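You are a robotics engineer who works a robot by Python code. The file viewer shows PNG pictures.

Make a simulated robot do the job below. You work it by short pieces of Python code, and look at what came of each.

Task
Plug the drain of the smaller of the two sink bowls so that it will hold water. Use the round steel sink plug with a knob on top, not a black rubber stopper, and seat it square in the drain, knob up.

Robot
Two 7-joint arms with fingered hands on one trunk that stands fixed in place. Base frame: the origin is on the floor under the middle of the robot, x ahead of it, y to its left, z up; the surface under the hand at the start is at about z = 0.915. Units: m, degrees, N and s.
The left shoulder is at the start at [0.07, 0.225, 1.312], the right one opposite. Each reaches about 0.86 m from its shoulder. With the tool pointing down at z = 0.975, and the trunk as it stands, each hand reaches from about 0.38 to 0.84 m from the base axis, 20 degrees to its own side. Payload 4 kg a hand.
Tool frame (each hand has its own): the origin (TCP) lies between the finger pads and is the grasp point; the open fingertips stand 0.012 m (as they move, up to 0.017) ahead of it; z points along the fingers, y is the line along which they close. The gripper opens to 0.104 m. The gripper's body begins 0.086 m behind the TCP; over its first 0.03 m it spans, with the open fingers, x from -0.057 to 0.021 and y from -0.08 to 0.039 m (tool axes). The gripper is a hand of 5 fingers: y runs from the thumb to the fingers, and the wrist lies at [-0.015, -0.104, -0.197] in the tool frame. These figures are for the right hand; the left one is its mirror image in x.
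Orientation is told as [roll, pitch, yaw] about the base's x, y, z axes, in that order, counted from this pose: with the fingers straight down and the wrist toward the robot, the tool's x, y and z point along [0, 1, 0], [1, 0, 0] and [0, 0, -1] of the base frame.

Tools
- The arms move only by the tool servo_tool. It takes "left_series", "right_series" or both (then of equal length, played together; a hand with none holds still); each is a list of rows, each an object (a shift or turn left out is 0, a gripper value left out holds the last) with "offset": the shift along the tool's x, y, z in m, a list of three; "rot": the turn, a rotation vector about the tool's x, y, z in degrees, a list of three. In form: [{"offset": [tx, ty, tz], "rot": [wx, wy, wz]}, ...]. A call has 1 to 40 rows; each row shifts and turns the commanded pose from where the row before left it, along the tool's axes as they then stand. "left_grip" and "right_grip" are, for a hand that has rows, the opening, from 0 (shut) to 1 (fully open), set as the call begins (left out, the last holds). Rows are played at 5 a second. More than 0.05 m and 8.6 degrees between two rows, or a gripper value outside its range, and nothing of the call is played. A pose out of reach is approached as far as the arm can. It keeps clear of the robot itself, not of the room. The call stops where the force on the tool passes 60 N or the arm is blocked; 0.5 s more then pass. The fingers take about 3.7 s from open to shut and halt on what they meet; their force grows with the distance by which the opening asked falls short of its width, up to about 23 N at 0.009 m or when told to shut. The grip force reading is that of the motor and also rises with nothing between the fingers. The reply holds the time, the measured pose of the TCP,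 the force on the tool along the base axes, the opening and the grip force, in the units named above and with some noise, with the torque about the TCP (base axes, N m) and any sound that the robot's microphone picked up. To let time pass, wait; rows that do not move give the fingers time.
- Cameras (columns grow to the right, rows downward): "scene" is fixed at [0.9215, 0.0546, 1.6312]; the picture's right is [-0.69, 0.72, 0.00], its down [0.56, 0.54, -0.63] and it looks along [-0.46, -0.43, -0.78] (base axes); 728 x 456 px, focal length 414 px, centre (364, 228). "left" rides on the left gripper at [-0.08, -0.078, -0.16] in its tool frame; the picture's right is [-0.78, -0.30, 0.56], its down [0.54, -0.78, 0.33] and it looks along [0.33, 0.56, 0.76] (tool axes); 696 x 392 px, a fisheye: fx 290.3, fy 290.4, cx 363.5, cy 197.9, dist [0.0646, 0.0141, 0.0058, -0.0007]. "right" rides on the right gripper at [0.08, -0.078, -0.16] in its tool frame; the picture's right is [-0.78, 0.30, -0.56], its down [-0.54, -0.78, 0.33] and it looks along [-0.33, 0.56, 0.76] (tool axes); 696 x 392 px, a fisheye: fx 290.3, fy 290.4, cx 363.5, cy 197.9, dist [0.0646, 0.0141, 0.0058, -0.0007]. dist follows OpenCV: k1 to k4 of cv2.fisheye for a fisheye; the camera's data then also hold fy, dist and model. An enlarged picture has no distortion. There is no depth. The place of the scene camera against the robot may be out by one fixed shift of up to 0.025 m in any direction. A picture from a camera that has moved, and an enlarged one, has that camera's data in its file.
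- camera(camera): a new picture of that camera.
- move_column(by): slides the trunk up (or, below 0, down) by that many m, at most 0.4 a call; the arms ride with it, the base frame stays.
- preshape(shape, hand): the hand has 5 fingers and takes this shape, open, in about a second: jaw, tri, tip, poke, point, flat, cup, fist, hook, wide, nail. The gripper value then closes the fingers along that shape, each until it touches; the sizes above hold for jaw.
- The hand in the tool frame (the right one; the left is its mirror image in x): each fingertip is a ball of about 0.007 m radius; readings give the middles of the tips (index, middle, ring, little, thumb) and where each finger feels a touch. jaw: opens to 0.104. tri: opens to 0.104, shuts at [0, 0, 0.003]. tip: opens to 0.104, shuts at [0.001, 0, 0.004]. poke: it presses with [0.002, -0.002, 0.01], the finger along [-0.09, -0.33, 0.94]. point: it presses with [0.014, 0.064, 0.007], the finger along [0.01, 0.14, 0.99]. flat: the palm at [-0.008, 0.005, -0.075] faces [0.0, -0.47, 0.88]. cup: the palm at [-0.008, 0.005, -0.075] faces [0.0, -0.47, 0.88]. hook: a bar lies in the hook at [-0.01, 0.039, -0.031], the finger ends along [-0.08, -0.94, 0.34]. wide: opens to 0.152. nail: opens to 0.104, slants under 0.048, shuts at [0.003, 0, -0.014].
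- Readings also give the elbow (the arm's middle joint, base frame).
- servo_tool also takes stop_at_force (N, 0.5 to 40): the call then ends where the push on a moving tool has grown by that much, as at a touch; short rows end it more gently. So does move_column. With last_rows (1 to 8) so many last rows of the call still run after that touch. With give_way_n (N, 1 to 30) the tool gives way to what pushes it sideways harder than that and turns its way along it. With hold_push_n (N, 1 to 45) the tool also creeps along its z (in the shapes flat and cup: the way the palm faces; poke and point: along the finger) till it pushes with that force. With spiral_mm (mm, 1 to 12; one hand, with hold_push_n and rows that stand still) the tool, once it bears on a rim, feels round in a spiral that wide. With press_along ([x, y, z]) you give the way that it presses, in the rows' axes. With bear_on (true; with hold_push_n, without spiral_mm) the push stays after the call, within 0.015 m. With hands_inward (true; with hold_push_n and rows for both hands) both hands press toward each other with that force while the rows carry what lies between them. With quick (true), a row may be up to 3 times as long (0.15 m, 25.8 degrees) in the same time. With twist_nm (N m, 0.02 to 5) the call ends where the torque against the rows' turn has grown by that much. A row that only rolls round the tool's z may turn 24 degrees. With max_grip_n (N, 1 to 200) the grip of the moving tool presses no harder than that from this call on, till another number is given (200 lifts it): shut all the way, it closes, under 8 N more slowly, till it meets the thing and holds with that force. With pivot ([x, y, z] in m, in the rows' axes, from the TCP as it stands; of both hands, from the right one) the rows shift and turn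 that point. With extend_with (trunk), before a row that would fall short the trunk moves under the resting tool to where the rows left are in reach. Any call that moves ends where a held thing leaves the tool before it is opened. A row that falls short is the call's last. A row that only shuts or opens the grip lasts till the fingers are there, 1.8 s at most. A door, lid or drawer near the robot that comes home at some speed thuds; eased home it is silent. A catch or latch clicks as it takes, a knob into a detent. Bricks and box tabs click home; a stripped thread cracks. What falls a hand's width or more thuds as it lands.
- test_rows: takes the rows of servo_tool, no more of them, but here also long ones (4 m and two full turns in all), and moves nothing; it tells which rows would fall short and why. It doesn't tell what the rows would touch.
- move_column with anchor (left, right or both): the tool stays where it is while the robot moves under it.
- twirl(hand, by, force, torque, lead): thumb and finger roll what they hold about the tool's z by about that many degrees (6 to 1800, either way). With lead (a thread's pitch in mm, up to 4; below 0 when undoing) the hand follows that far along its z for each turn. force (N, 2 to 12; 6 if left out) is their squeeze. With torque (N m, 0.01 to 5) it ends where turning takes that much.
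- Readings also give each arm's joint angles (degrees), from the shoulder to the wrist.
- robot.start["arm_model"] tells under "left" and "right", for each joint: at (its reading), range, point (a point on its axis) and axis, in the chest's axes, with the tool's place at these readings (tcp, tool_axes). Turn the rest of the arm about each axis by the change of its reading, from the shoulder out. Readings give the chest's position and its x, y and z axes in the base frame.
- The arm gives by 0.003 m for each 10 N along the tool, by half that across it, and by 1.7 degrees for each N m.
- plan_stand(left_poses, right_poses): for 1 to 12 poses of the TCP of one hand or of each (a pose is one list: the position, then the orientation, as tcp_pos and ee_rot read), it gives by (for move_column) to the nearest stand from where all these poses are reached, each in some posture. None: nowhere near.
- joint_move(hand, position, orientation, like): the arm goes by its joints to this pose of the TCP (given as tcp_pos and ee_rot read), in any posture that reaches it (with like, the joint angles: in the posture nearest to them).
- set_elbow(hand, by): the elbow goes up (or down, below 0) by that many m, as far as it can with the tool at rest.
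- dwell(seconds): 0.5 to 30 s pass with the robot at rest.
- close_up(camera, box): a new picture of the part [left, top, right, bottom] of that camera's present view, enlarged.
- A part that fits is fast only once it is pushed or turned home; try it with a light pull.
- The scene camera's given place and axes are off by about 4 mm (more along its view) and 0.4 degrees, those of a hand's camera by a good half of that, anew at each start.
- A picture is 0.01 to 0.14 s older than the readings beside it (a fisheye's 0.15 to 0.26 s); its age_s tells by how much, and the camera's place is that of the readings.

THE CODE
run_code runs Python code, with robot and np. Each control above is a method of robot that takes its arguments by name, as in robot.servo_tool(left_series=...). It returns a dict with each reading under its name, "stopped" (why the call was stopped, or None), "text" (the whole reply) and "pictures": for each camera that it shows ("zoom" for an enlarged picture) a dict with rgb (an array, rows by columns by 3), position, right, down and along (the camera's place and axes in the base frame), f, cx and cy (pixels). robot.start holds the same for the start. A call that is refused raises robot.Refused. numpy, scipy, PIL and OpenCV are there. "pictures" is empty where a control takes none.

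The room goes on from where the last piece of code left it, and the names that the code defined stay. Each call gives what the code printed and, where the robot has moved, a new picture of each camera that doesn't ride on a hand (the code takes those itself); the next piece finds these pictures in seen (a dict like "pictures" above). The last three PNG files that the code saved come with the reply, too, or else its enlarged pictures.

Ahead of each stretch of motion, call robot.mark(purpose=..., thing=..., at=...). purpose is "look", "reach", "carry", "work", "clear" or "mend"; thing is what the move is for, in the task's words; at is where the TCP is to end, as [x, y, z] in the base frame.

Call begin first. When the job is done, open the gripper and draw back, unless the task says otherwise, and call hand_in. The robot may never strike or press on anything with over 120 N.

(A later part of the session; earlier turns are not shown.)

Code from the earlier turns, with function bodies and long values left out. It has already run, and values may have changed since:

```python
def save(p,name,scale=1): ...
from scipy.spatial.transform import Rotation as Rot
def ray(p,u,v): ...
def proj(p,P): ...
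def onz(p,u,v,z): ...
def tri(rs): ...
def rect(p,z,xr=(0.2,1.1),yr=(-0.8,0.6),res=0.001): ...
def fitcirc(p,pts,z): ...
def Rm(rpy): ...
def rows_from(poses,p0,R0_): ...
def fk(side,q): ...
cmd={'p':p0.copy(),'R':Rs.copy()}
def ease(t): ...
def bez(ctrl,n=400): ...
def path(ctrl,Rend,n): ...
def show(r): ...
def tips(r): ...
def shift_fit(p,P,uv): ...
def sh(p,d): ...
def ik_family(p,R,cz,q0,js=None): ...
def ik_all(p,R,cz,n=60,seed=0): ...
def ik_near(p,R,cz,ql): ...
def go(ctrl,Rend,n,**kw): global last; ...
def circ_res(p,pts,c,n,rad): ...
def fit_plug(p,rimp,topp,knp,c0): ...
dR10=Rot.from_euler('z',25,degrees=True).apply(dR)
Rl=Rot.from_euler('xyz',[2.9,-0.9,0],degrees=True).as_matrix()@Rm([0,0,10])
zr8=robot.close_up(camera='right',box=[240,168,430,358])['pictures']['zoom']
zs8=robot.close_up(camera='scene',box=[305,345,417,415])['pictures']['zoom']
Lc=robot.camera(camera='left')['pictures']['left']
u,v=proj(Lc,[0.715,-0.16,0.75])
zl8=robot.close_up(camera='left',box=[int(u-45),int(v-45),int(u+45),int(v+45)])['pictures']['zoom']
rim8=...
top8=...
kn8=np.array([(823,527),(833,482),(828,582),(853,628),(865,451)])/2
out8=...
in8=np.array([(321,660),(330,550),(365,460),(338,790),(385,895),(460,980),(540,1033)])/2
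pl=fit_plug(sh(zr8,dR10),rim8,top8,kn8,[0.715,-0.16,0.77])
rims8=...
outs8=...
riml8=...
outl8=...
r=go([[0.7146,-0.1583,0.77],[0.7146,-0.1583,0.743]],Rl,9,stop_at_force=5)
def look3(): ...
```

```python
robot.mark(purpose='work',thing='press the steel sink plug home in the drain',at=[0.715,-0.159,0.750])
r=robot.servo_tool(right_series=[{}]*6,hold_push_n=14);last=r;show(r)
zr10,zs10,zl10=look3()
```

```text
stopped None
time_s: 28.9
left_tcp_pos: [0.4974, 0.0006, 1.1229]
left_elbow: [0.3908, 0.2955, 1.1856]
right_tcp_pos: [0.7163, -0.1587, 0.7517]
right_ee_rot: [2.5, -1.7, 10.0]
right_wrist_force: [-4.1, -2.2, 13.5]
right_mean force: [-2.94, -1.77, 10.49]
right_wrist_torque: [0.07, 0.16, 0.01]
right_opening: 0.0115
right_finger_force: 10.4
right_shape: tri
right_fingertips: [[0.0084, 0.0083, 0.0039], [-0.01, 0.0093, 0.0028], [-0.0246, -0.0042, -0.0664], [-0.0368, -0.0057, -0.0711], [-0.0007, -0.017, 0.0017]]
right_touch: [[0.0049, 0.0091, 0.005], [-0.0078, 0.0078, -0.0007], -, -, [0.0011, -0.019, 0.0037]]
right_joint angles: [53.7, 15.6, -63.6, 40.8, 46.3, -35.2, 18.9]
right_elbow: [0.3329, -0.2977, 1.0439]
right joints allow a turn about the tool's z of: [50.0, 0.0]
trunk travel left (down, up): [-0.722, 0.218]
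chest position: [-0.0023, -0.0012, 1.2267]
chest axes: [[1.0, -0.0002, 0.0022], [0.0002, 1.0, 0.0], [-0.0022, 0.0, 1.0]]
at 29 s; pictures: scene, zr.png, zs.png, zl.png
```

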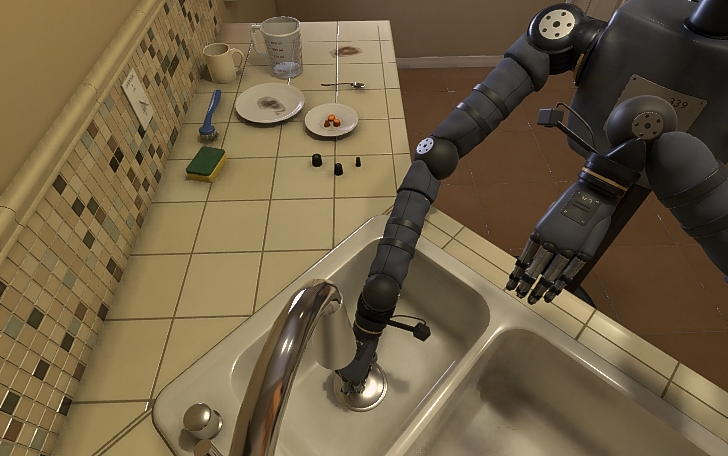

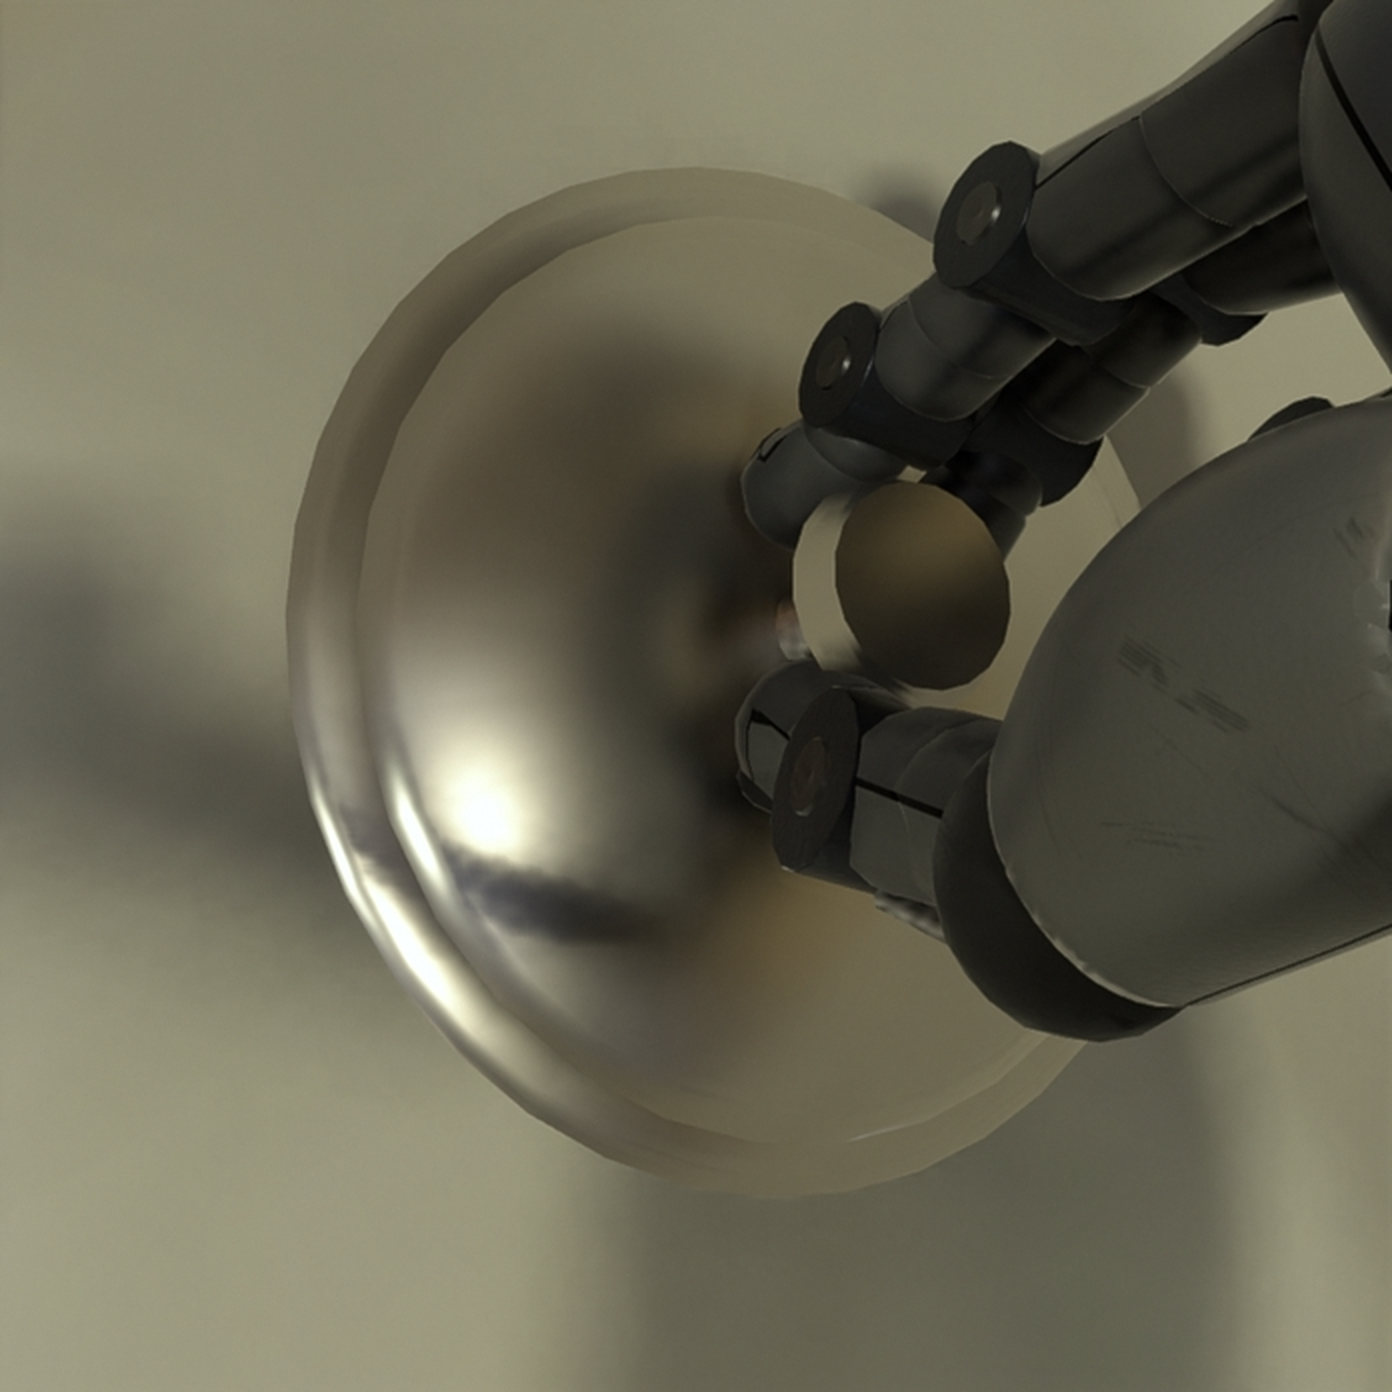

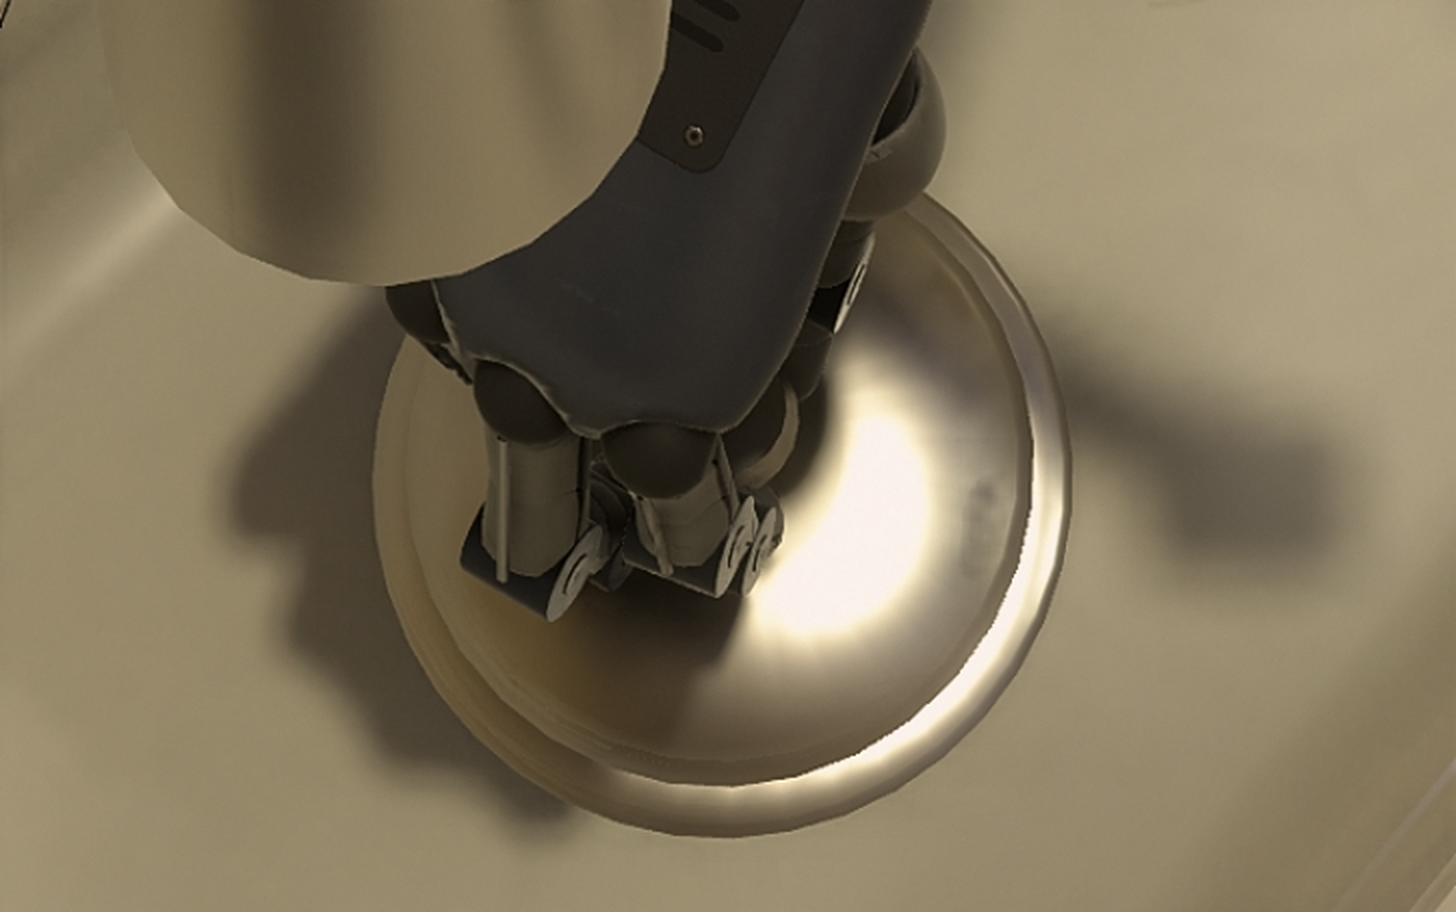

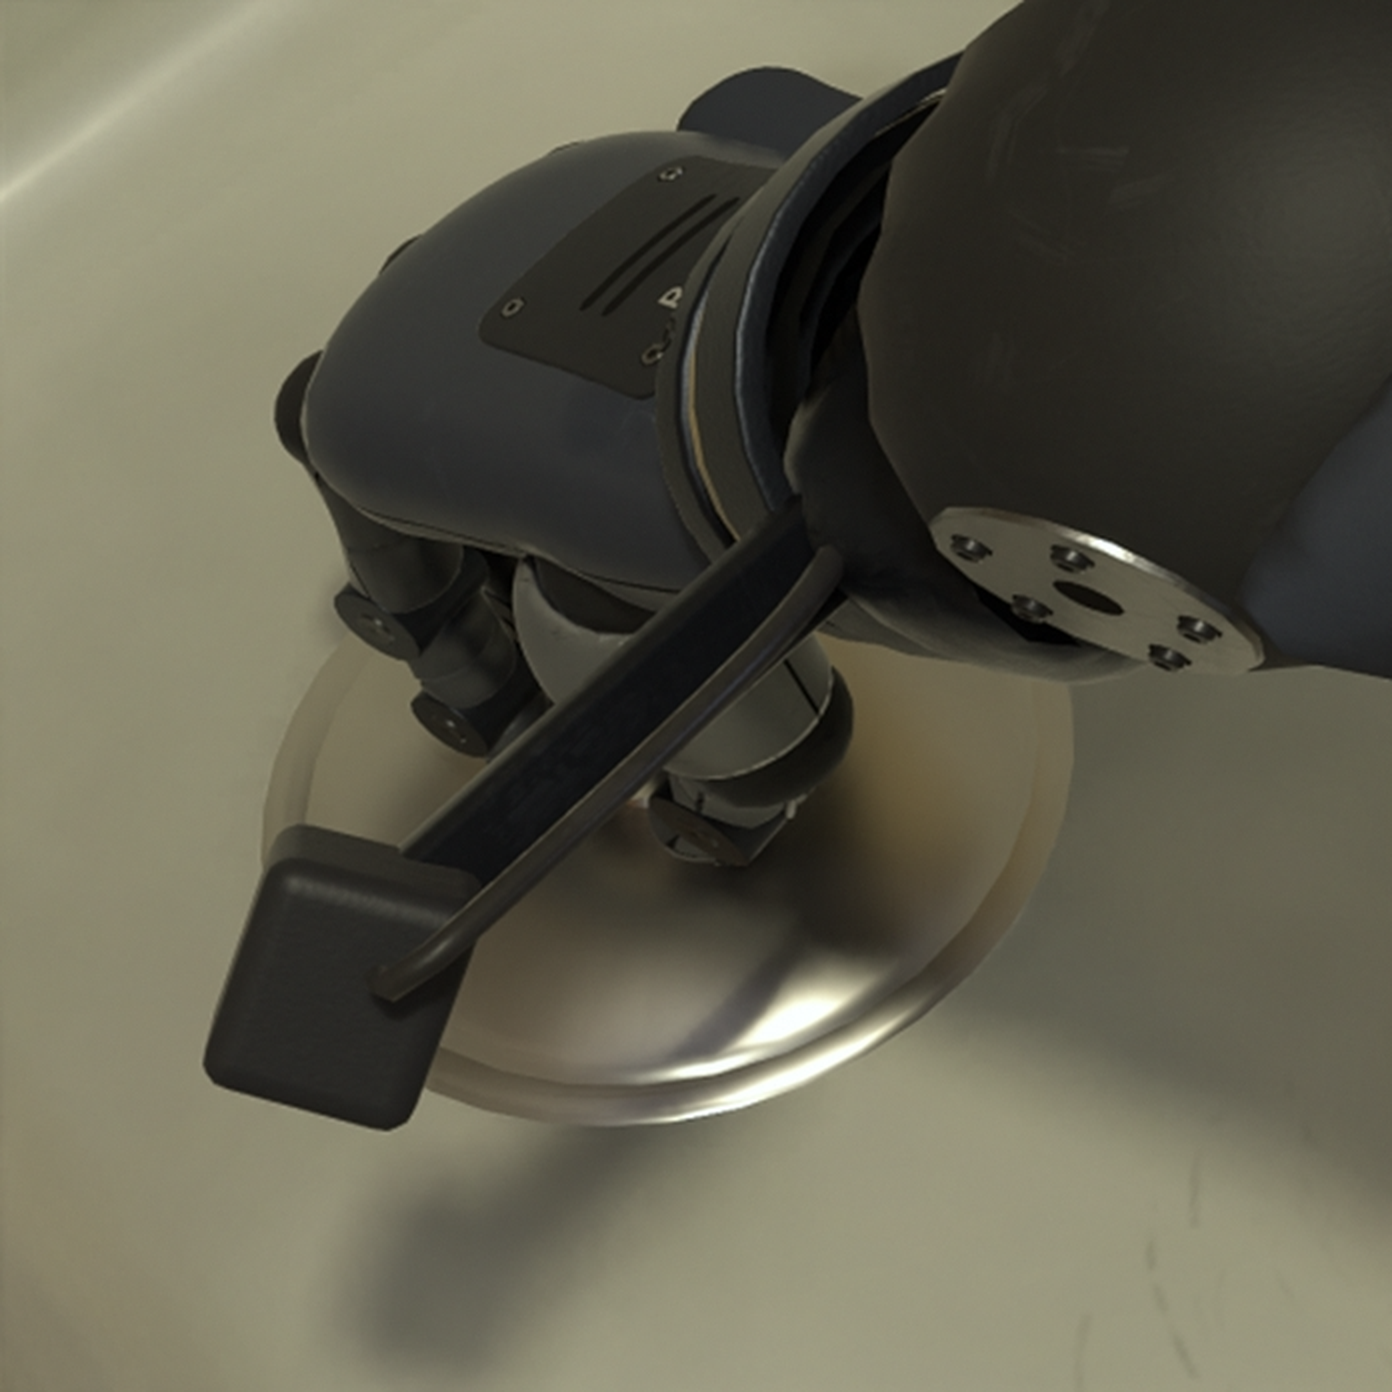

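```python
robot.mark(purpose='clear',thing='steel sink plug',at=[0.60,-0.25,1.03])
r=robot.servo_tool(right_series=[{'offset':[0,0,-0.0015]},{'offset':[0,0,-0.0015]},{'offset':[0,0,-0.001]},{'offset':[0,0,-0.001]},{'offset':[0,0,-0.001]},{'offset':[0,0,-0.002]}],right_grip=0.48);last=r;show(r)
cmd['p']=np.array(r['right_tcp_pos']);cmd['R']=Rm(r['right_ee_rot'])
if r['right_opening']>0.04 and not r['stopped']:
    r=go([[0.715,-0.16,0.90],[0.69,-0.18,1.01],[0.60,-0.25,1.03]],Rm([0,0,5]),13,right_grip=1.0)
a=robot.close_up(camera='scene',box=[305,348,417,418])['pictures']['zoom'];save(a,'zs.png',2)
fin={}
for cam in ('left','right'):
    c=robot.camera(camera=cam)['pictures'][cam];u,v=proj(c,[0.715,-0.16,0.745])
    fin[cam]=robot.close_up(camera=cam,box=[int(u-50),int(v-50),int(u+50),int(v+50)])['pictures']['zoom'];save(fin[cam],f'z{cam}.png',2)
```

```text
stopped None
time_s: 30.6
left_tcp_pos: [0.4988, -0.0015, 1.1241]
left_elbow: [0.3908, 0.2955, 1.1856]
right_tcp_pos: [0.7152, -0.1596, 0.7502]
right_ee_rot: [2.2, -1.4, 10.0]
right_wrist_force: [0.9, -0.4, 0.9]
right_wrist_torque: [0.0, 0.02, 0.01]
right_opening: 0.0578
right_finger_force: 0.1
right_shape: tri
right_fingertips: [[0.0096, 0.0332, 0.0038], [-0.0086, 0.032, 0.0026], [-0.025, -0.0075, -0.0548], [-0.0362, -0.008, -0.0613], [-0.0005, -0.0425, 0.0038]]
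right_touch: [-, -, -, -, [-0.0009, -0.046, 0.0106]]
right_joint angles: [53.4, 16.4, -63.6, 42.7, 45.1, -36.0, 20.3]
right_elbow: [0.335, -0.3012, 1.0439]
right joints allow a turn about the tool's z of: [60.0, -10.0]
trunk travel left (down, up): [-0.722, 0.218]
chest position: [0.0006, 0.0006, 1.227]
chest axes: [[1.0, 0.0, -0.0002], [0.0, 1.0, 0.0001], [0.0002, -0.0001, 1.0]]
stopped None
time_s: 33.8
left_tcp_pos: [0.499, -0.0011, 1.1238]
left_elbow: [0.3908, 0.2955, 1.1856]
right_tcp_pos: [0.5993, -0.2507, 1.0293]
right_ee_rot: [0.3, -0.1, 5.3]
right_wrist_force: [-0.3, 0.0, -0.9]
right_wrist_torque: [0.06, -0.05, 0.0]
right_opening: 0.0979
right_finger_force: 0.0
right_shape: tri
right_fingertips: [[0.0099, 0.0586, 0.003], [-0.0089, 0.059, 0.0042], [-0.0245, -0.0074, -0.055], [-0.0362, -0.0082, -0.0614], [0.0, -0.059, 0.0018]]
right_joint angles: [62.8, 51.0, -53.4, 103.1, 53.6, -78.1, 38.3]
right_elbow: [0.2715, -0.4707, 1.1384]
right joints allow a turn about the tool's z of: [160.0, -140.0]
trunk travel left (down, up): [-0.722, 0.218]
chest position: [0.0008, 0.0007, 1.227]
chest axes: [[1.0, 0.0, -0.0003], [0.0, 1.0, 0.0], [0.0003, 0.0, 1.0]]
at 36 s; pictures: scene, zs.png, zleft.png, zright.png
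```

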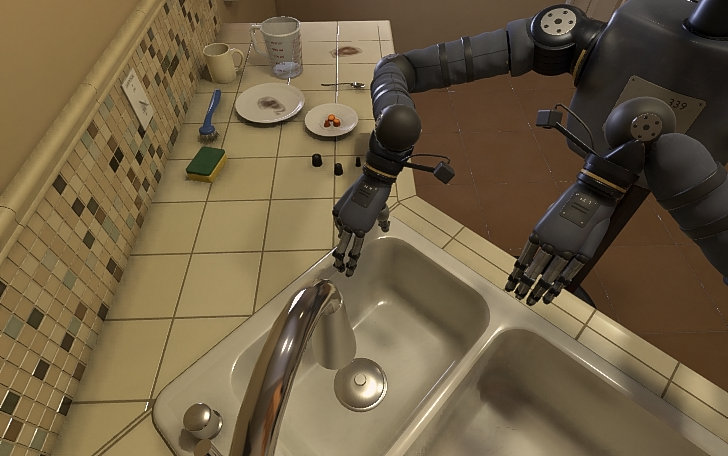

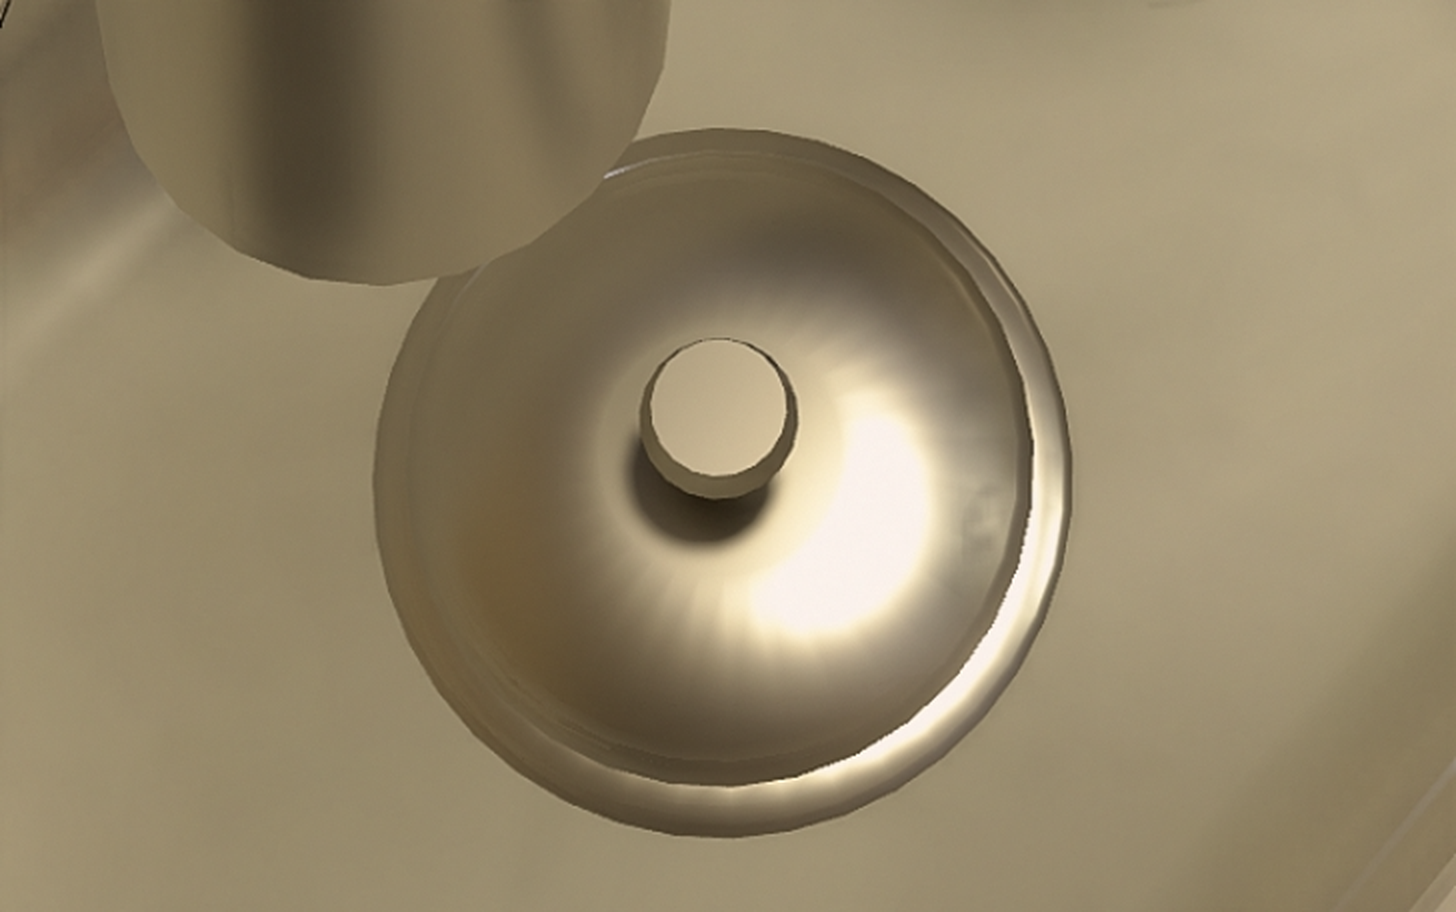

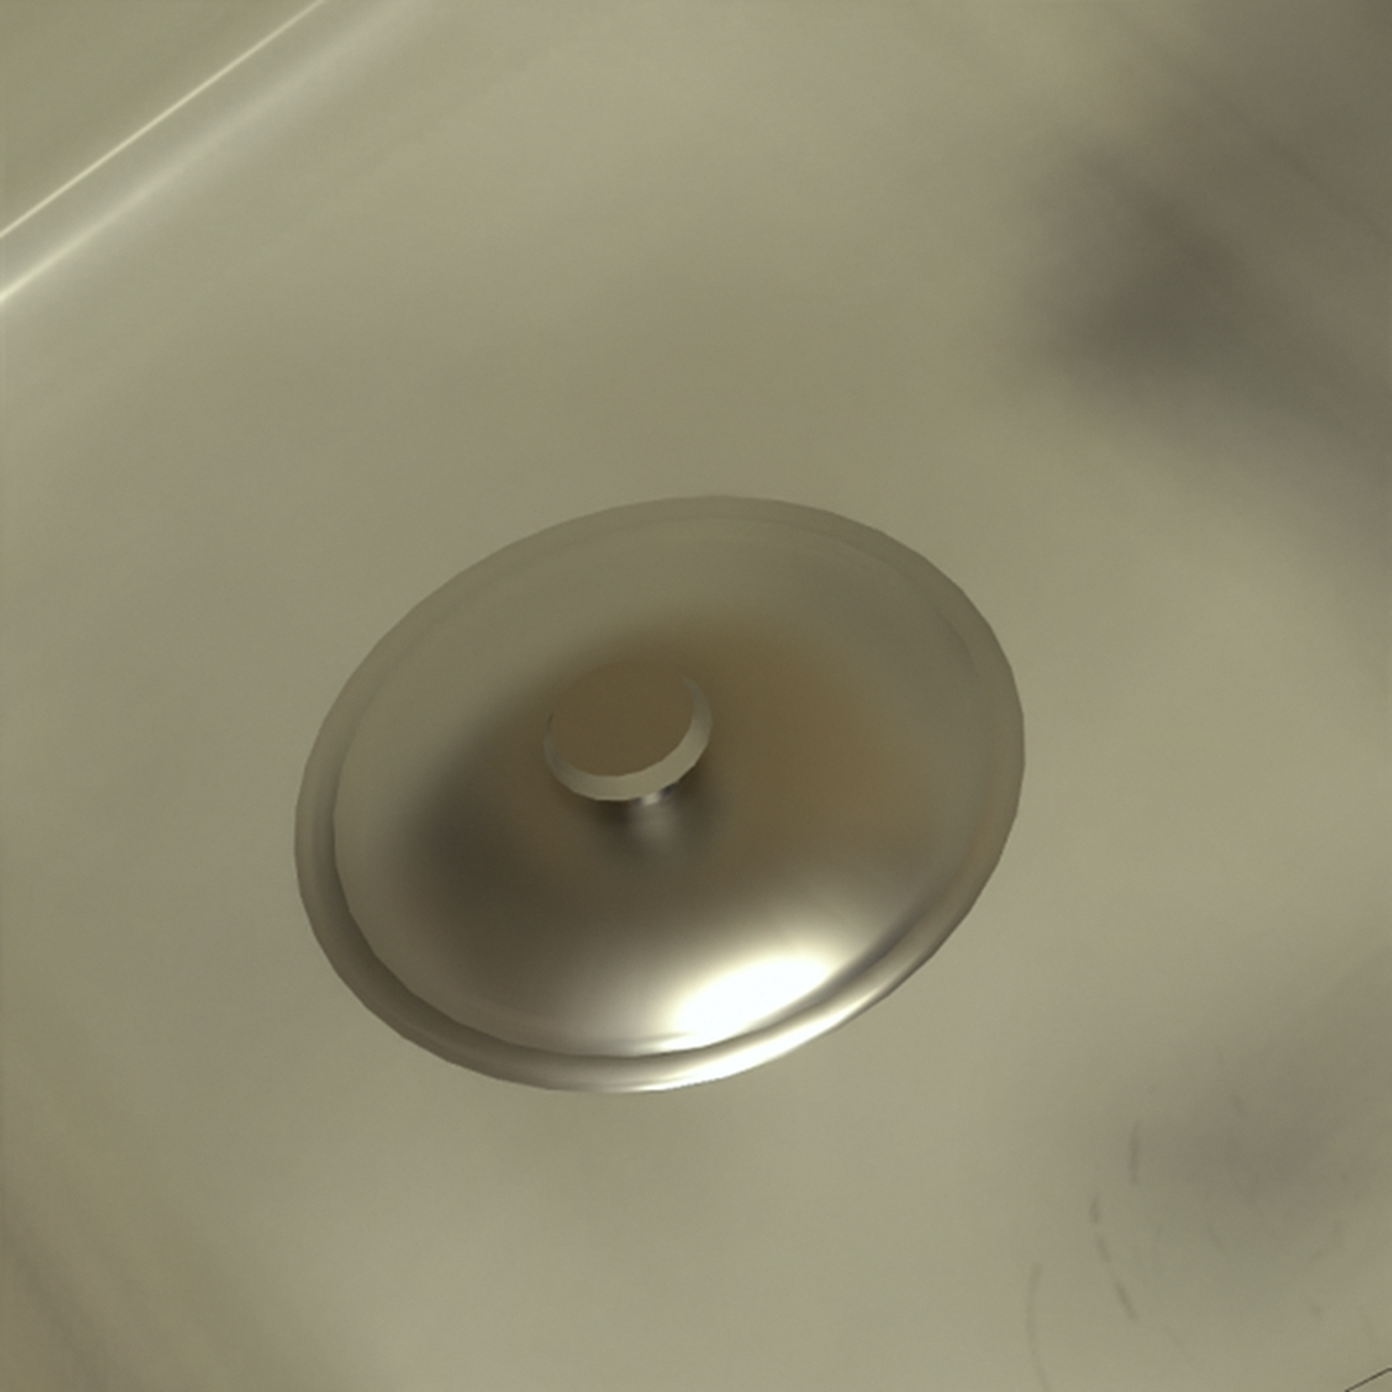

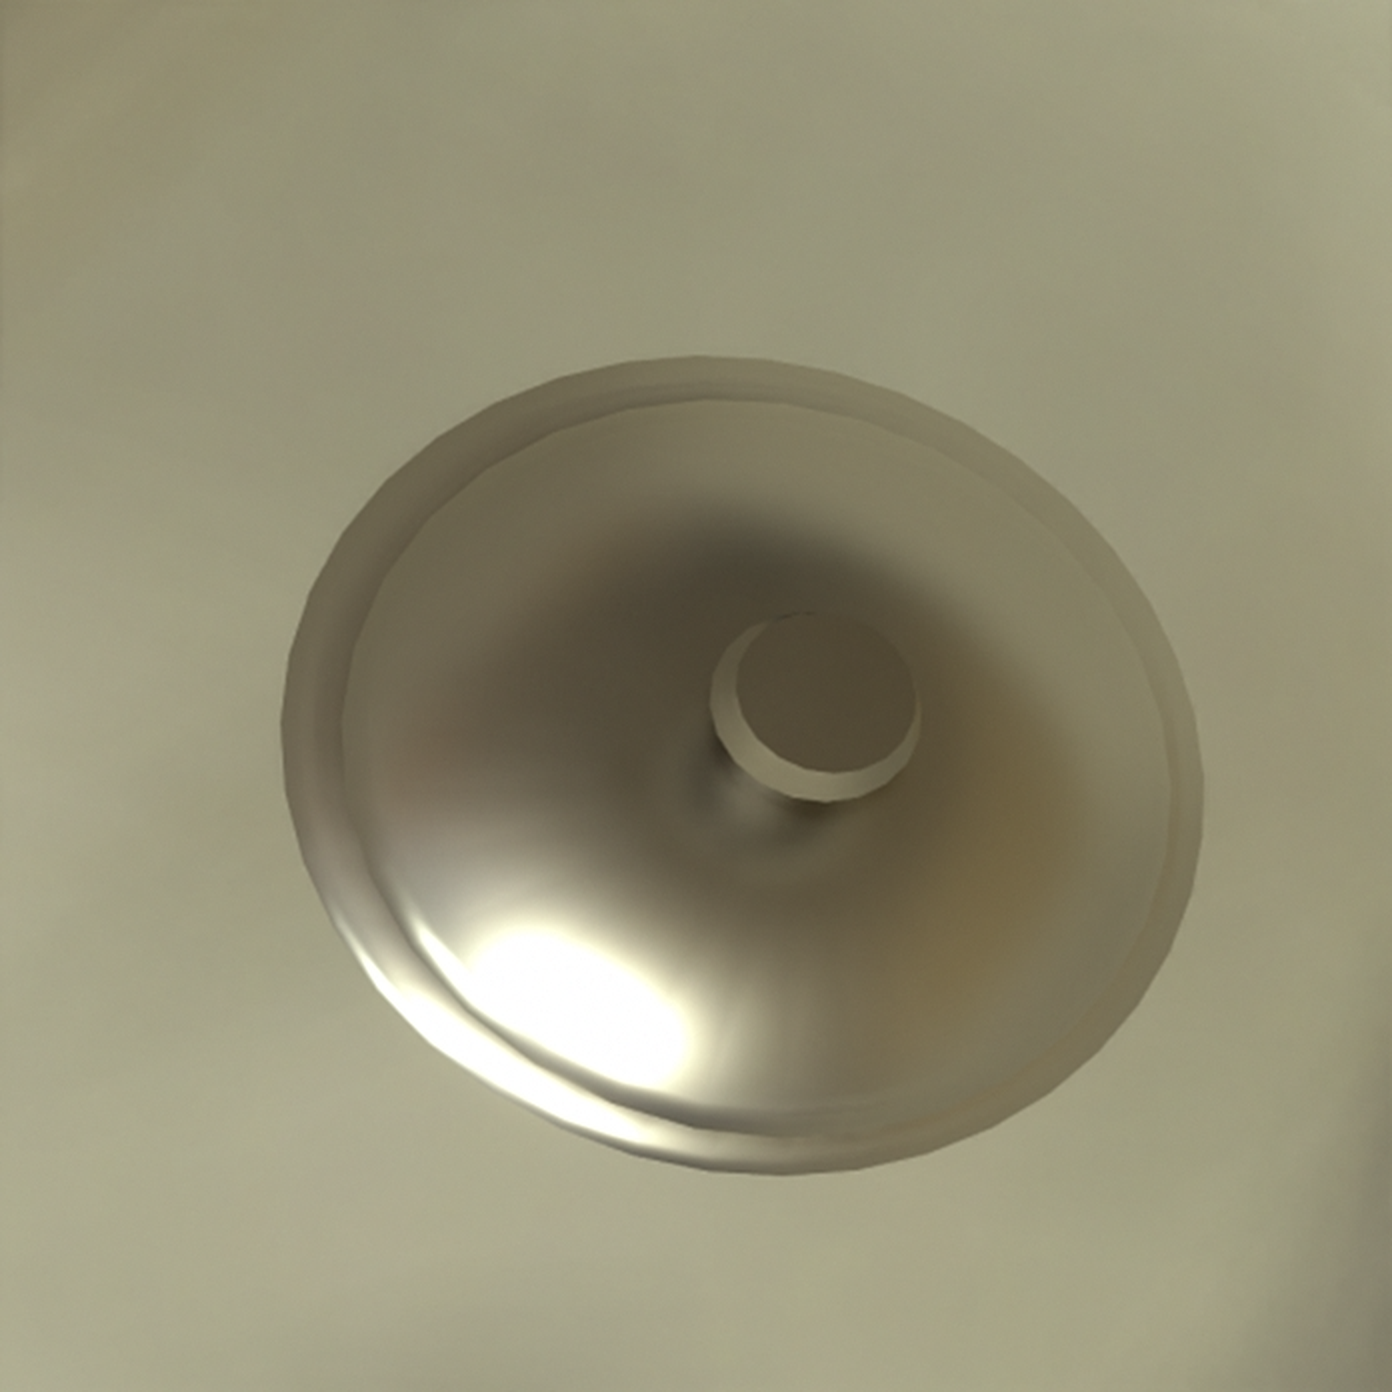

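```python
pr=fin['right']
rimf=np.array([(342,730),(352,650),(382,583),(428,520),(487,470),(555,432),(632,408),(715,399),(800,405),(885,426),(348,805),(375,880),(475,1020),(620,1105),(700,1130),(790,1137),(1170,800),(1160,715)])/2
topf=np.array([(736,690),(743,655),(764,628),(797,614),(745,722),(768,751),(800,768),(835,773),(872,764),(903,738),(916,705)])/2
knf=np.array([(710,700),(717,665),(716,735),(738,768),(775,793),(825,802),(865,795),(900,770),(920,730)])/2
outf=np.array([(281,730),(290,650),(345,522),(435,437),(560,378),(700,355),(850,373),(1000,443),(1120,560),(1195,715),(1203,800),(1170,950),(1100,1050),(990,1130),(860,1169),(780,1176),(630,1155),(490,1085),(360,975),(300,850)])/2
print('plug',fit_plug(pr,rimf,topf,knf,[0.715,-0.16,0.74]))
outsf=np.array([(373,480),(400,620),(470,730),(580,806),(720,838),(850,813),(970,731),(1045,621),(1072,480),(1040,335),(965,220),(850,150),(720,128)])/2
rimsf=np.array([(1033,445),(1028,540),(985,645),(910,724),(800,778),(730,787),(610,768),(1005,335),(940,240),(720,152),(407,470)])/2
for z in (0.732,0.736):
    for dz in (0.002,0.004,0.006):
        print(z,dz,'R',(fitcirc(pr,rimf,z+dz)[0]-fitcirc(pr,outf,z)[0]).round(4),'S',(fitcirc(a,rimsf,z+dz)[0]-fitcirc(a,outsf,z)[0]).round(4))
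```

```text
plug (array([ 0.7146, -0.1666,  0.7375]), array([-0.27,  0.3 ]), np.float64(0.00011))
0.732 0.002 R [-0.0009 -0.0013] S [-0.0004 -0.0007]
0.732 0.004 R [-0.0018 -0.0014] S [ 0.     -0.0002]
0.732 0.006 R [-0.0026 -0.0015] S [0.0005 0.0003]
0.736 0.002 R [-0.0009 -0.0013] S [-0.0004 -0.0007]
0.736 0.004 R [-0.0018 -0.0013] S [ 0.0001 -0.0003]
0.736 0.006 R [-0.0027 -0.0014] S [0.0005 0.0002]
at 36 s; pictures: none, as the robot has not moved
```

Request:
hand_in()

```text
Handed in.
```

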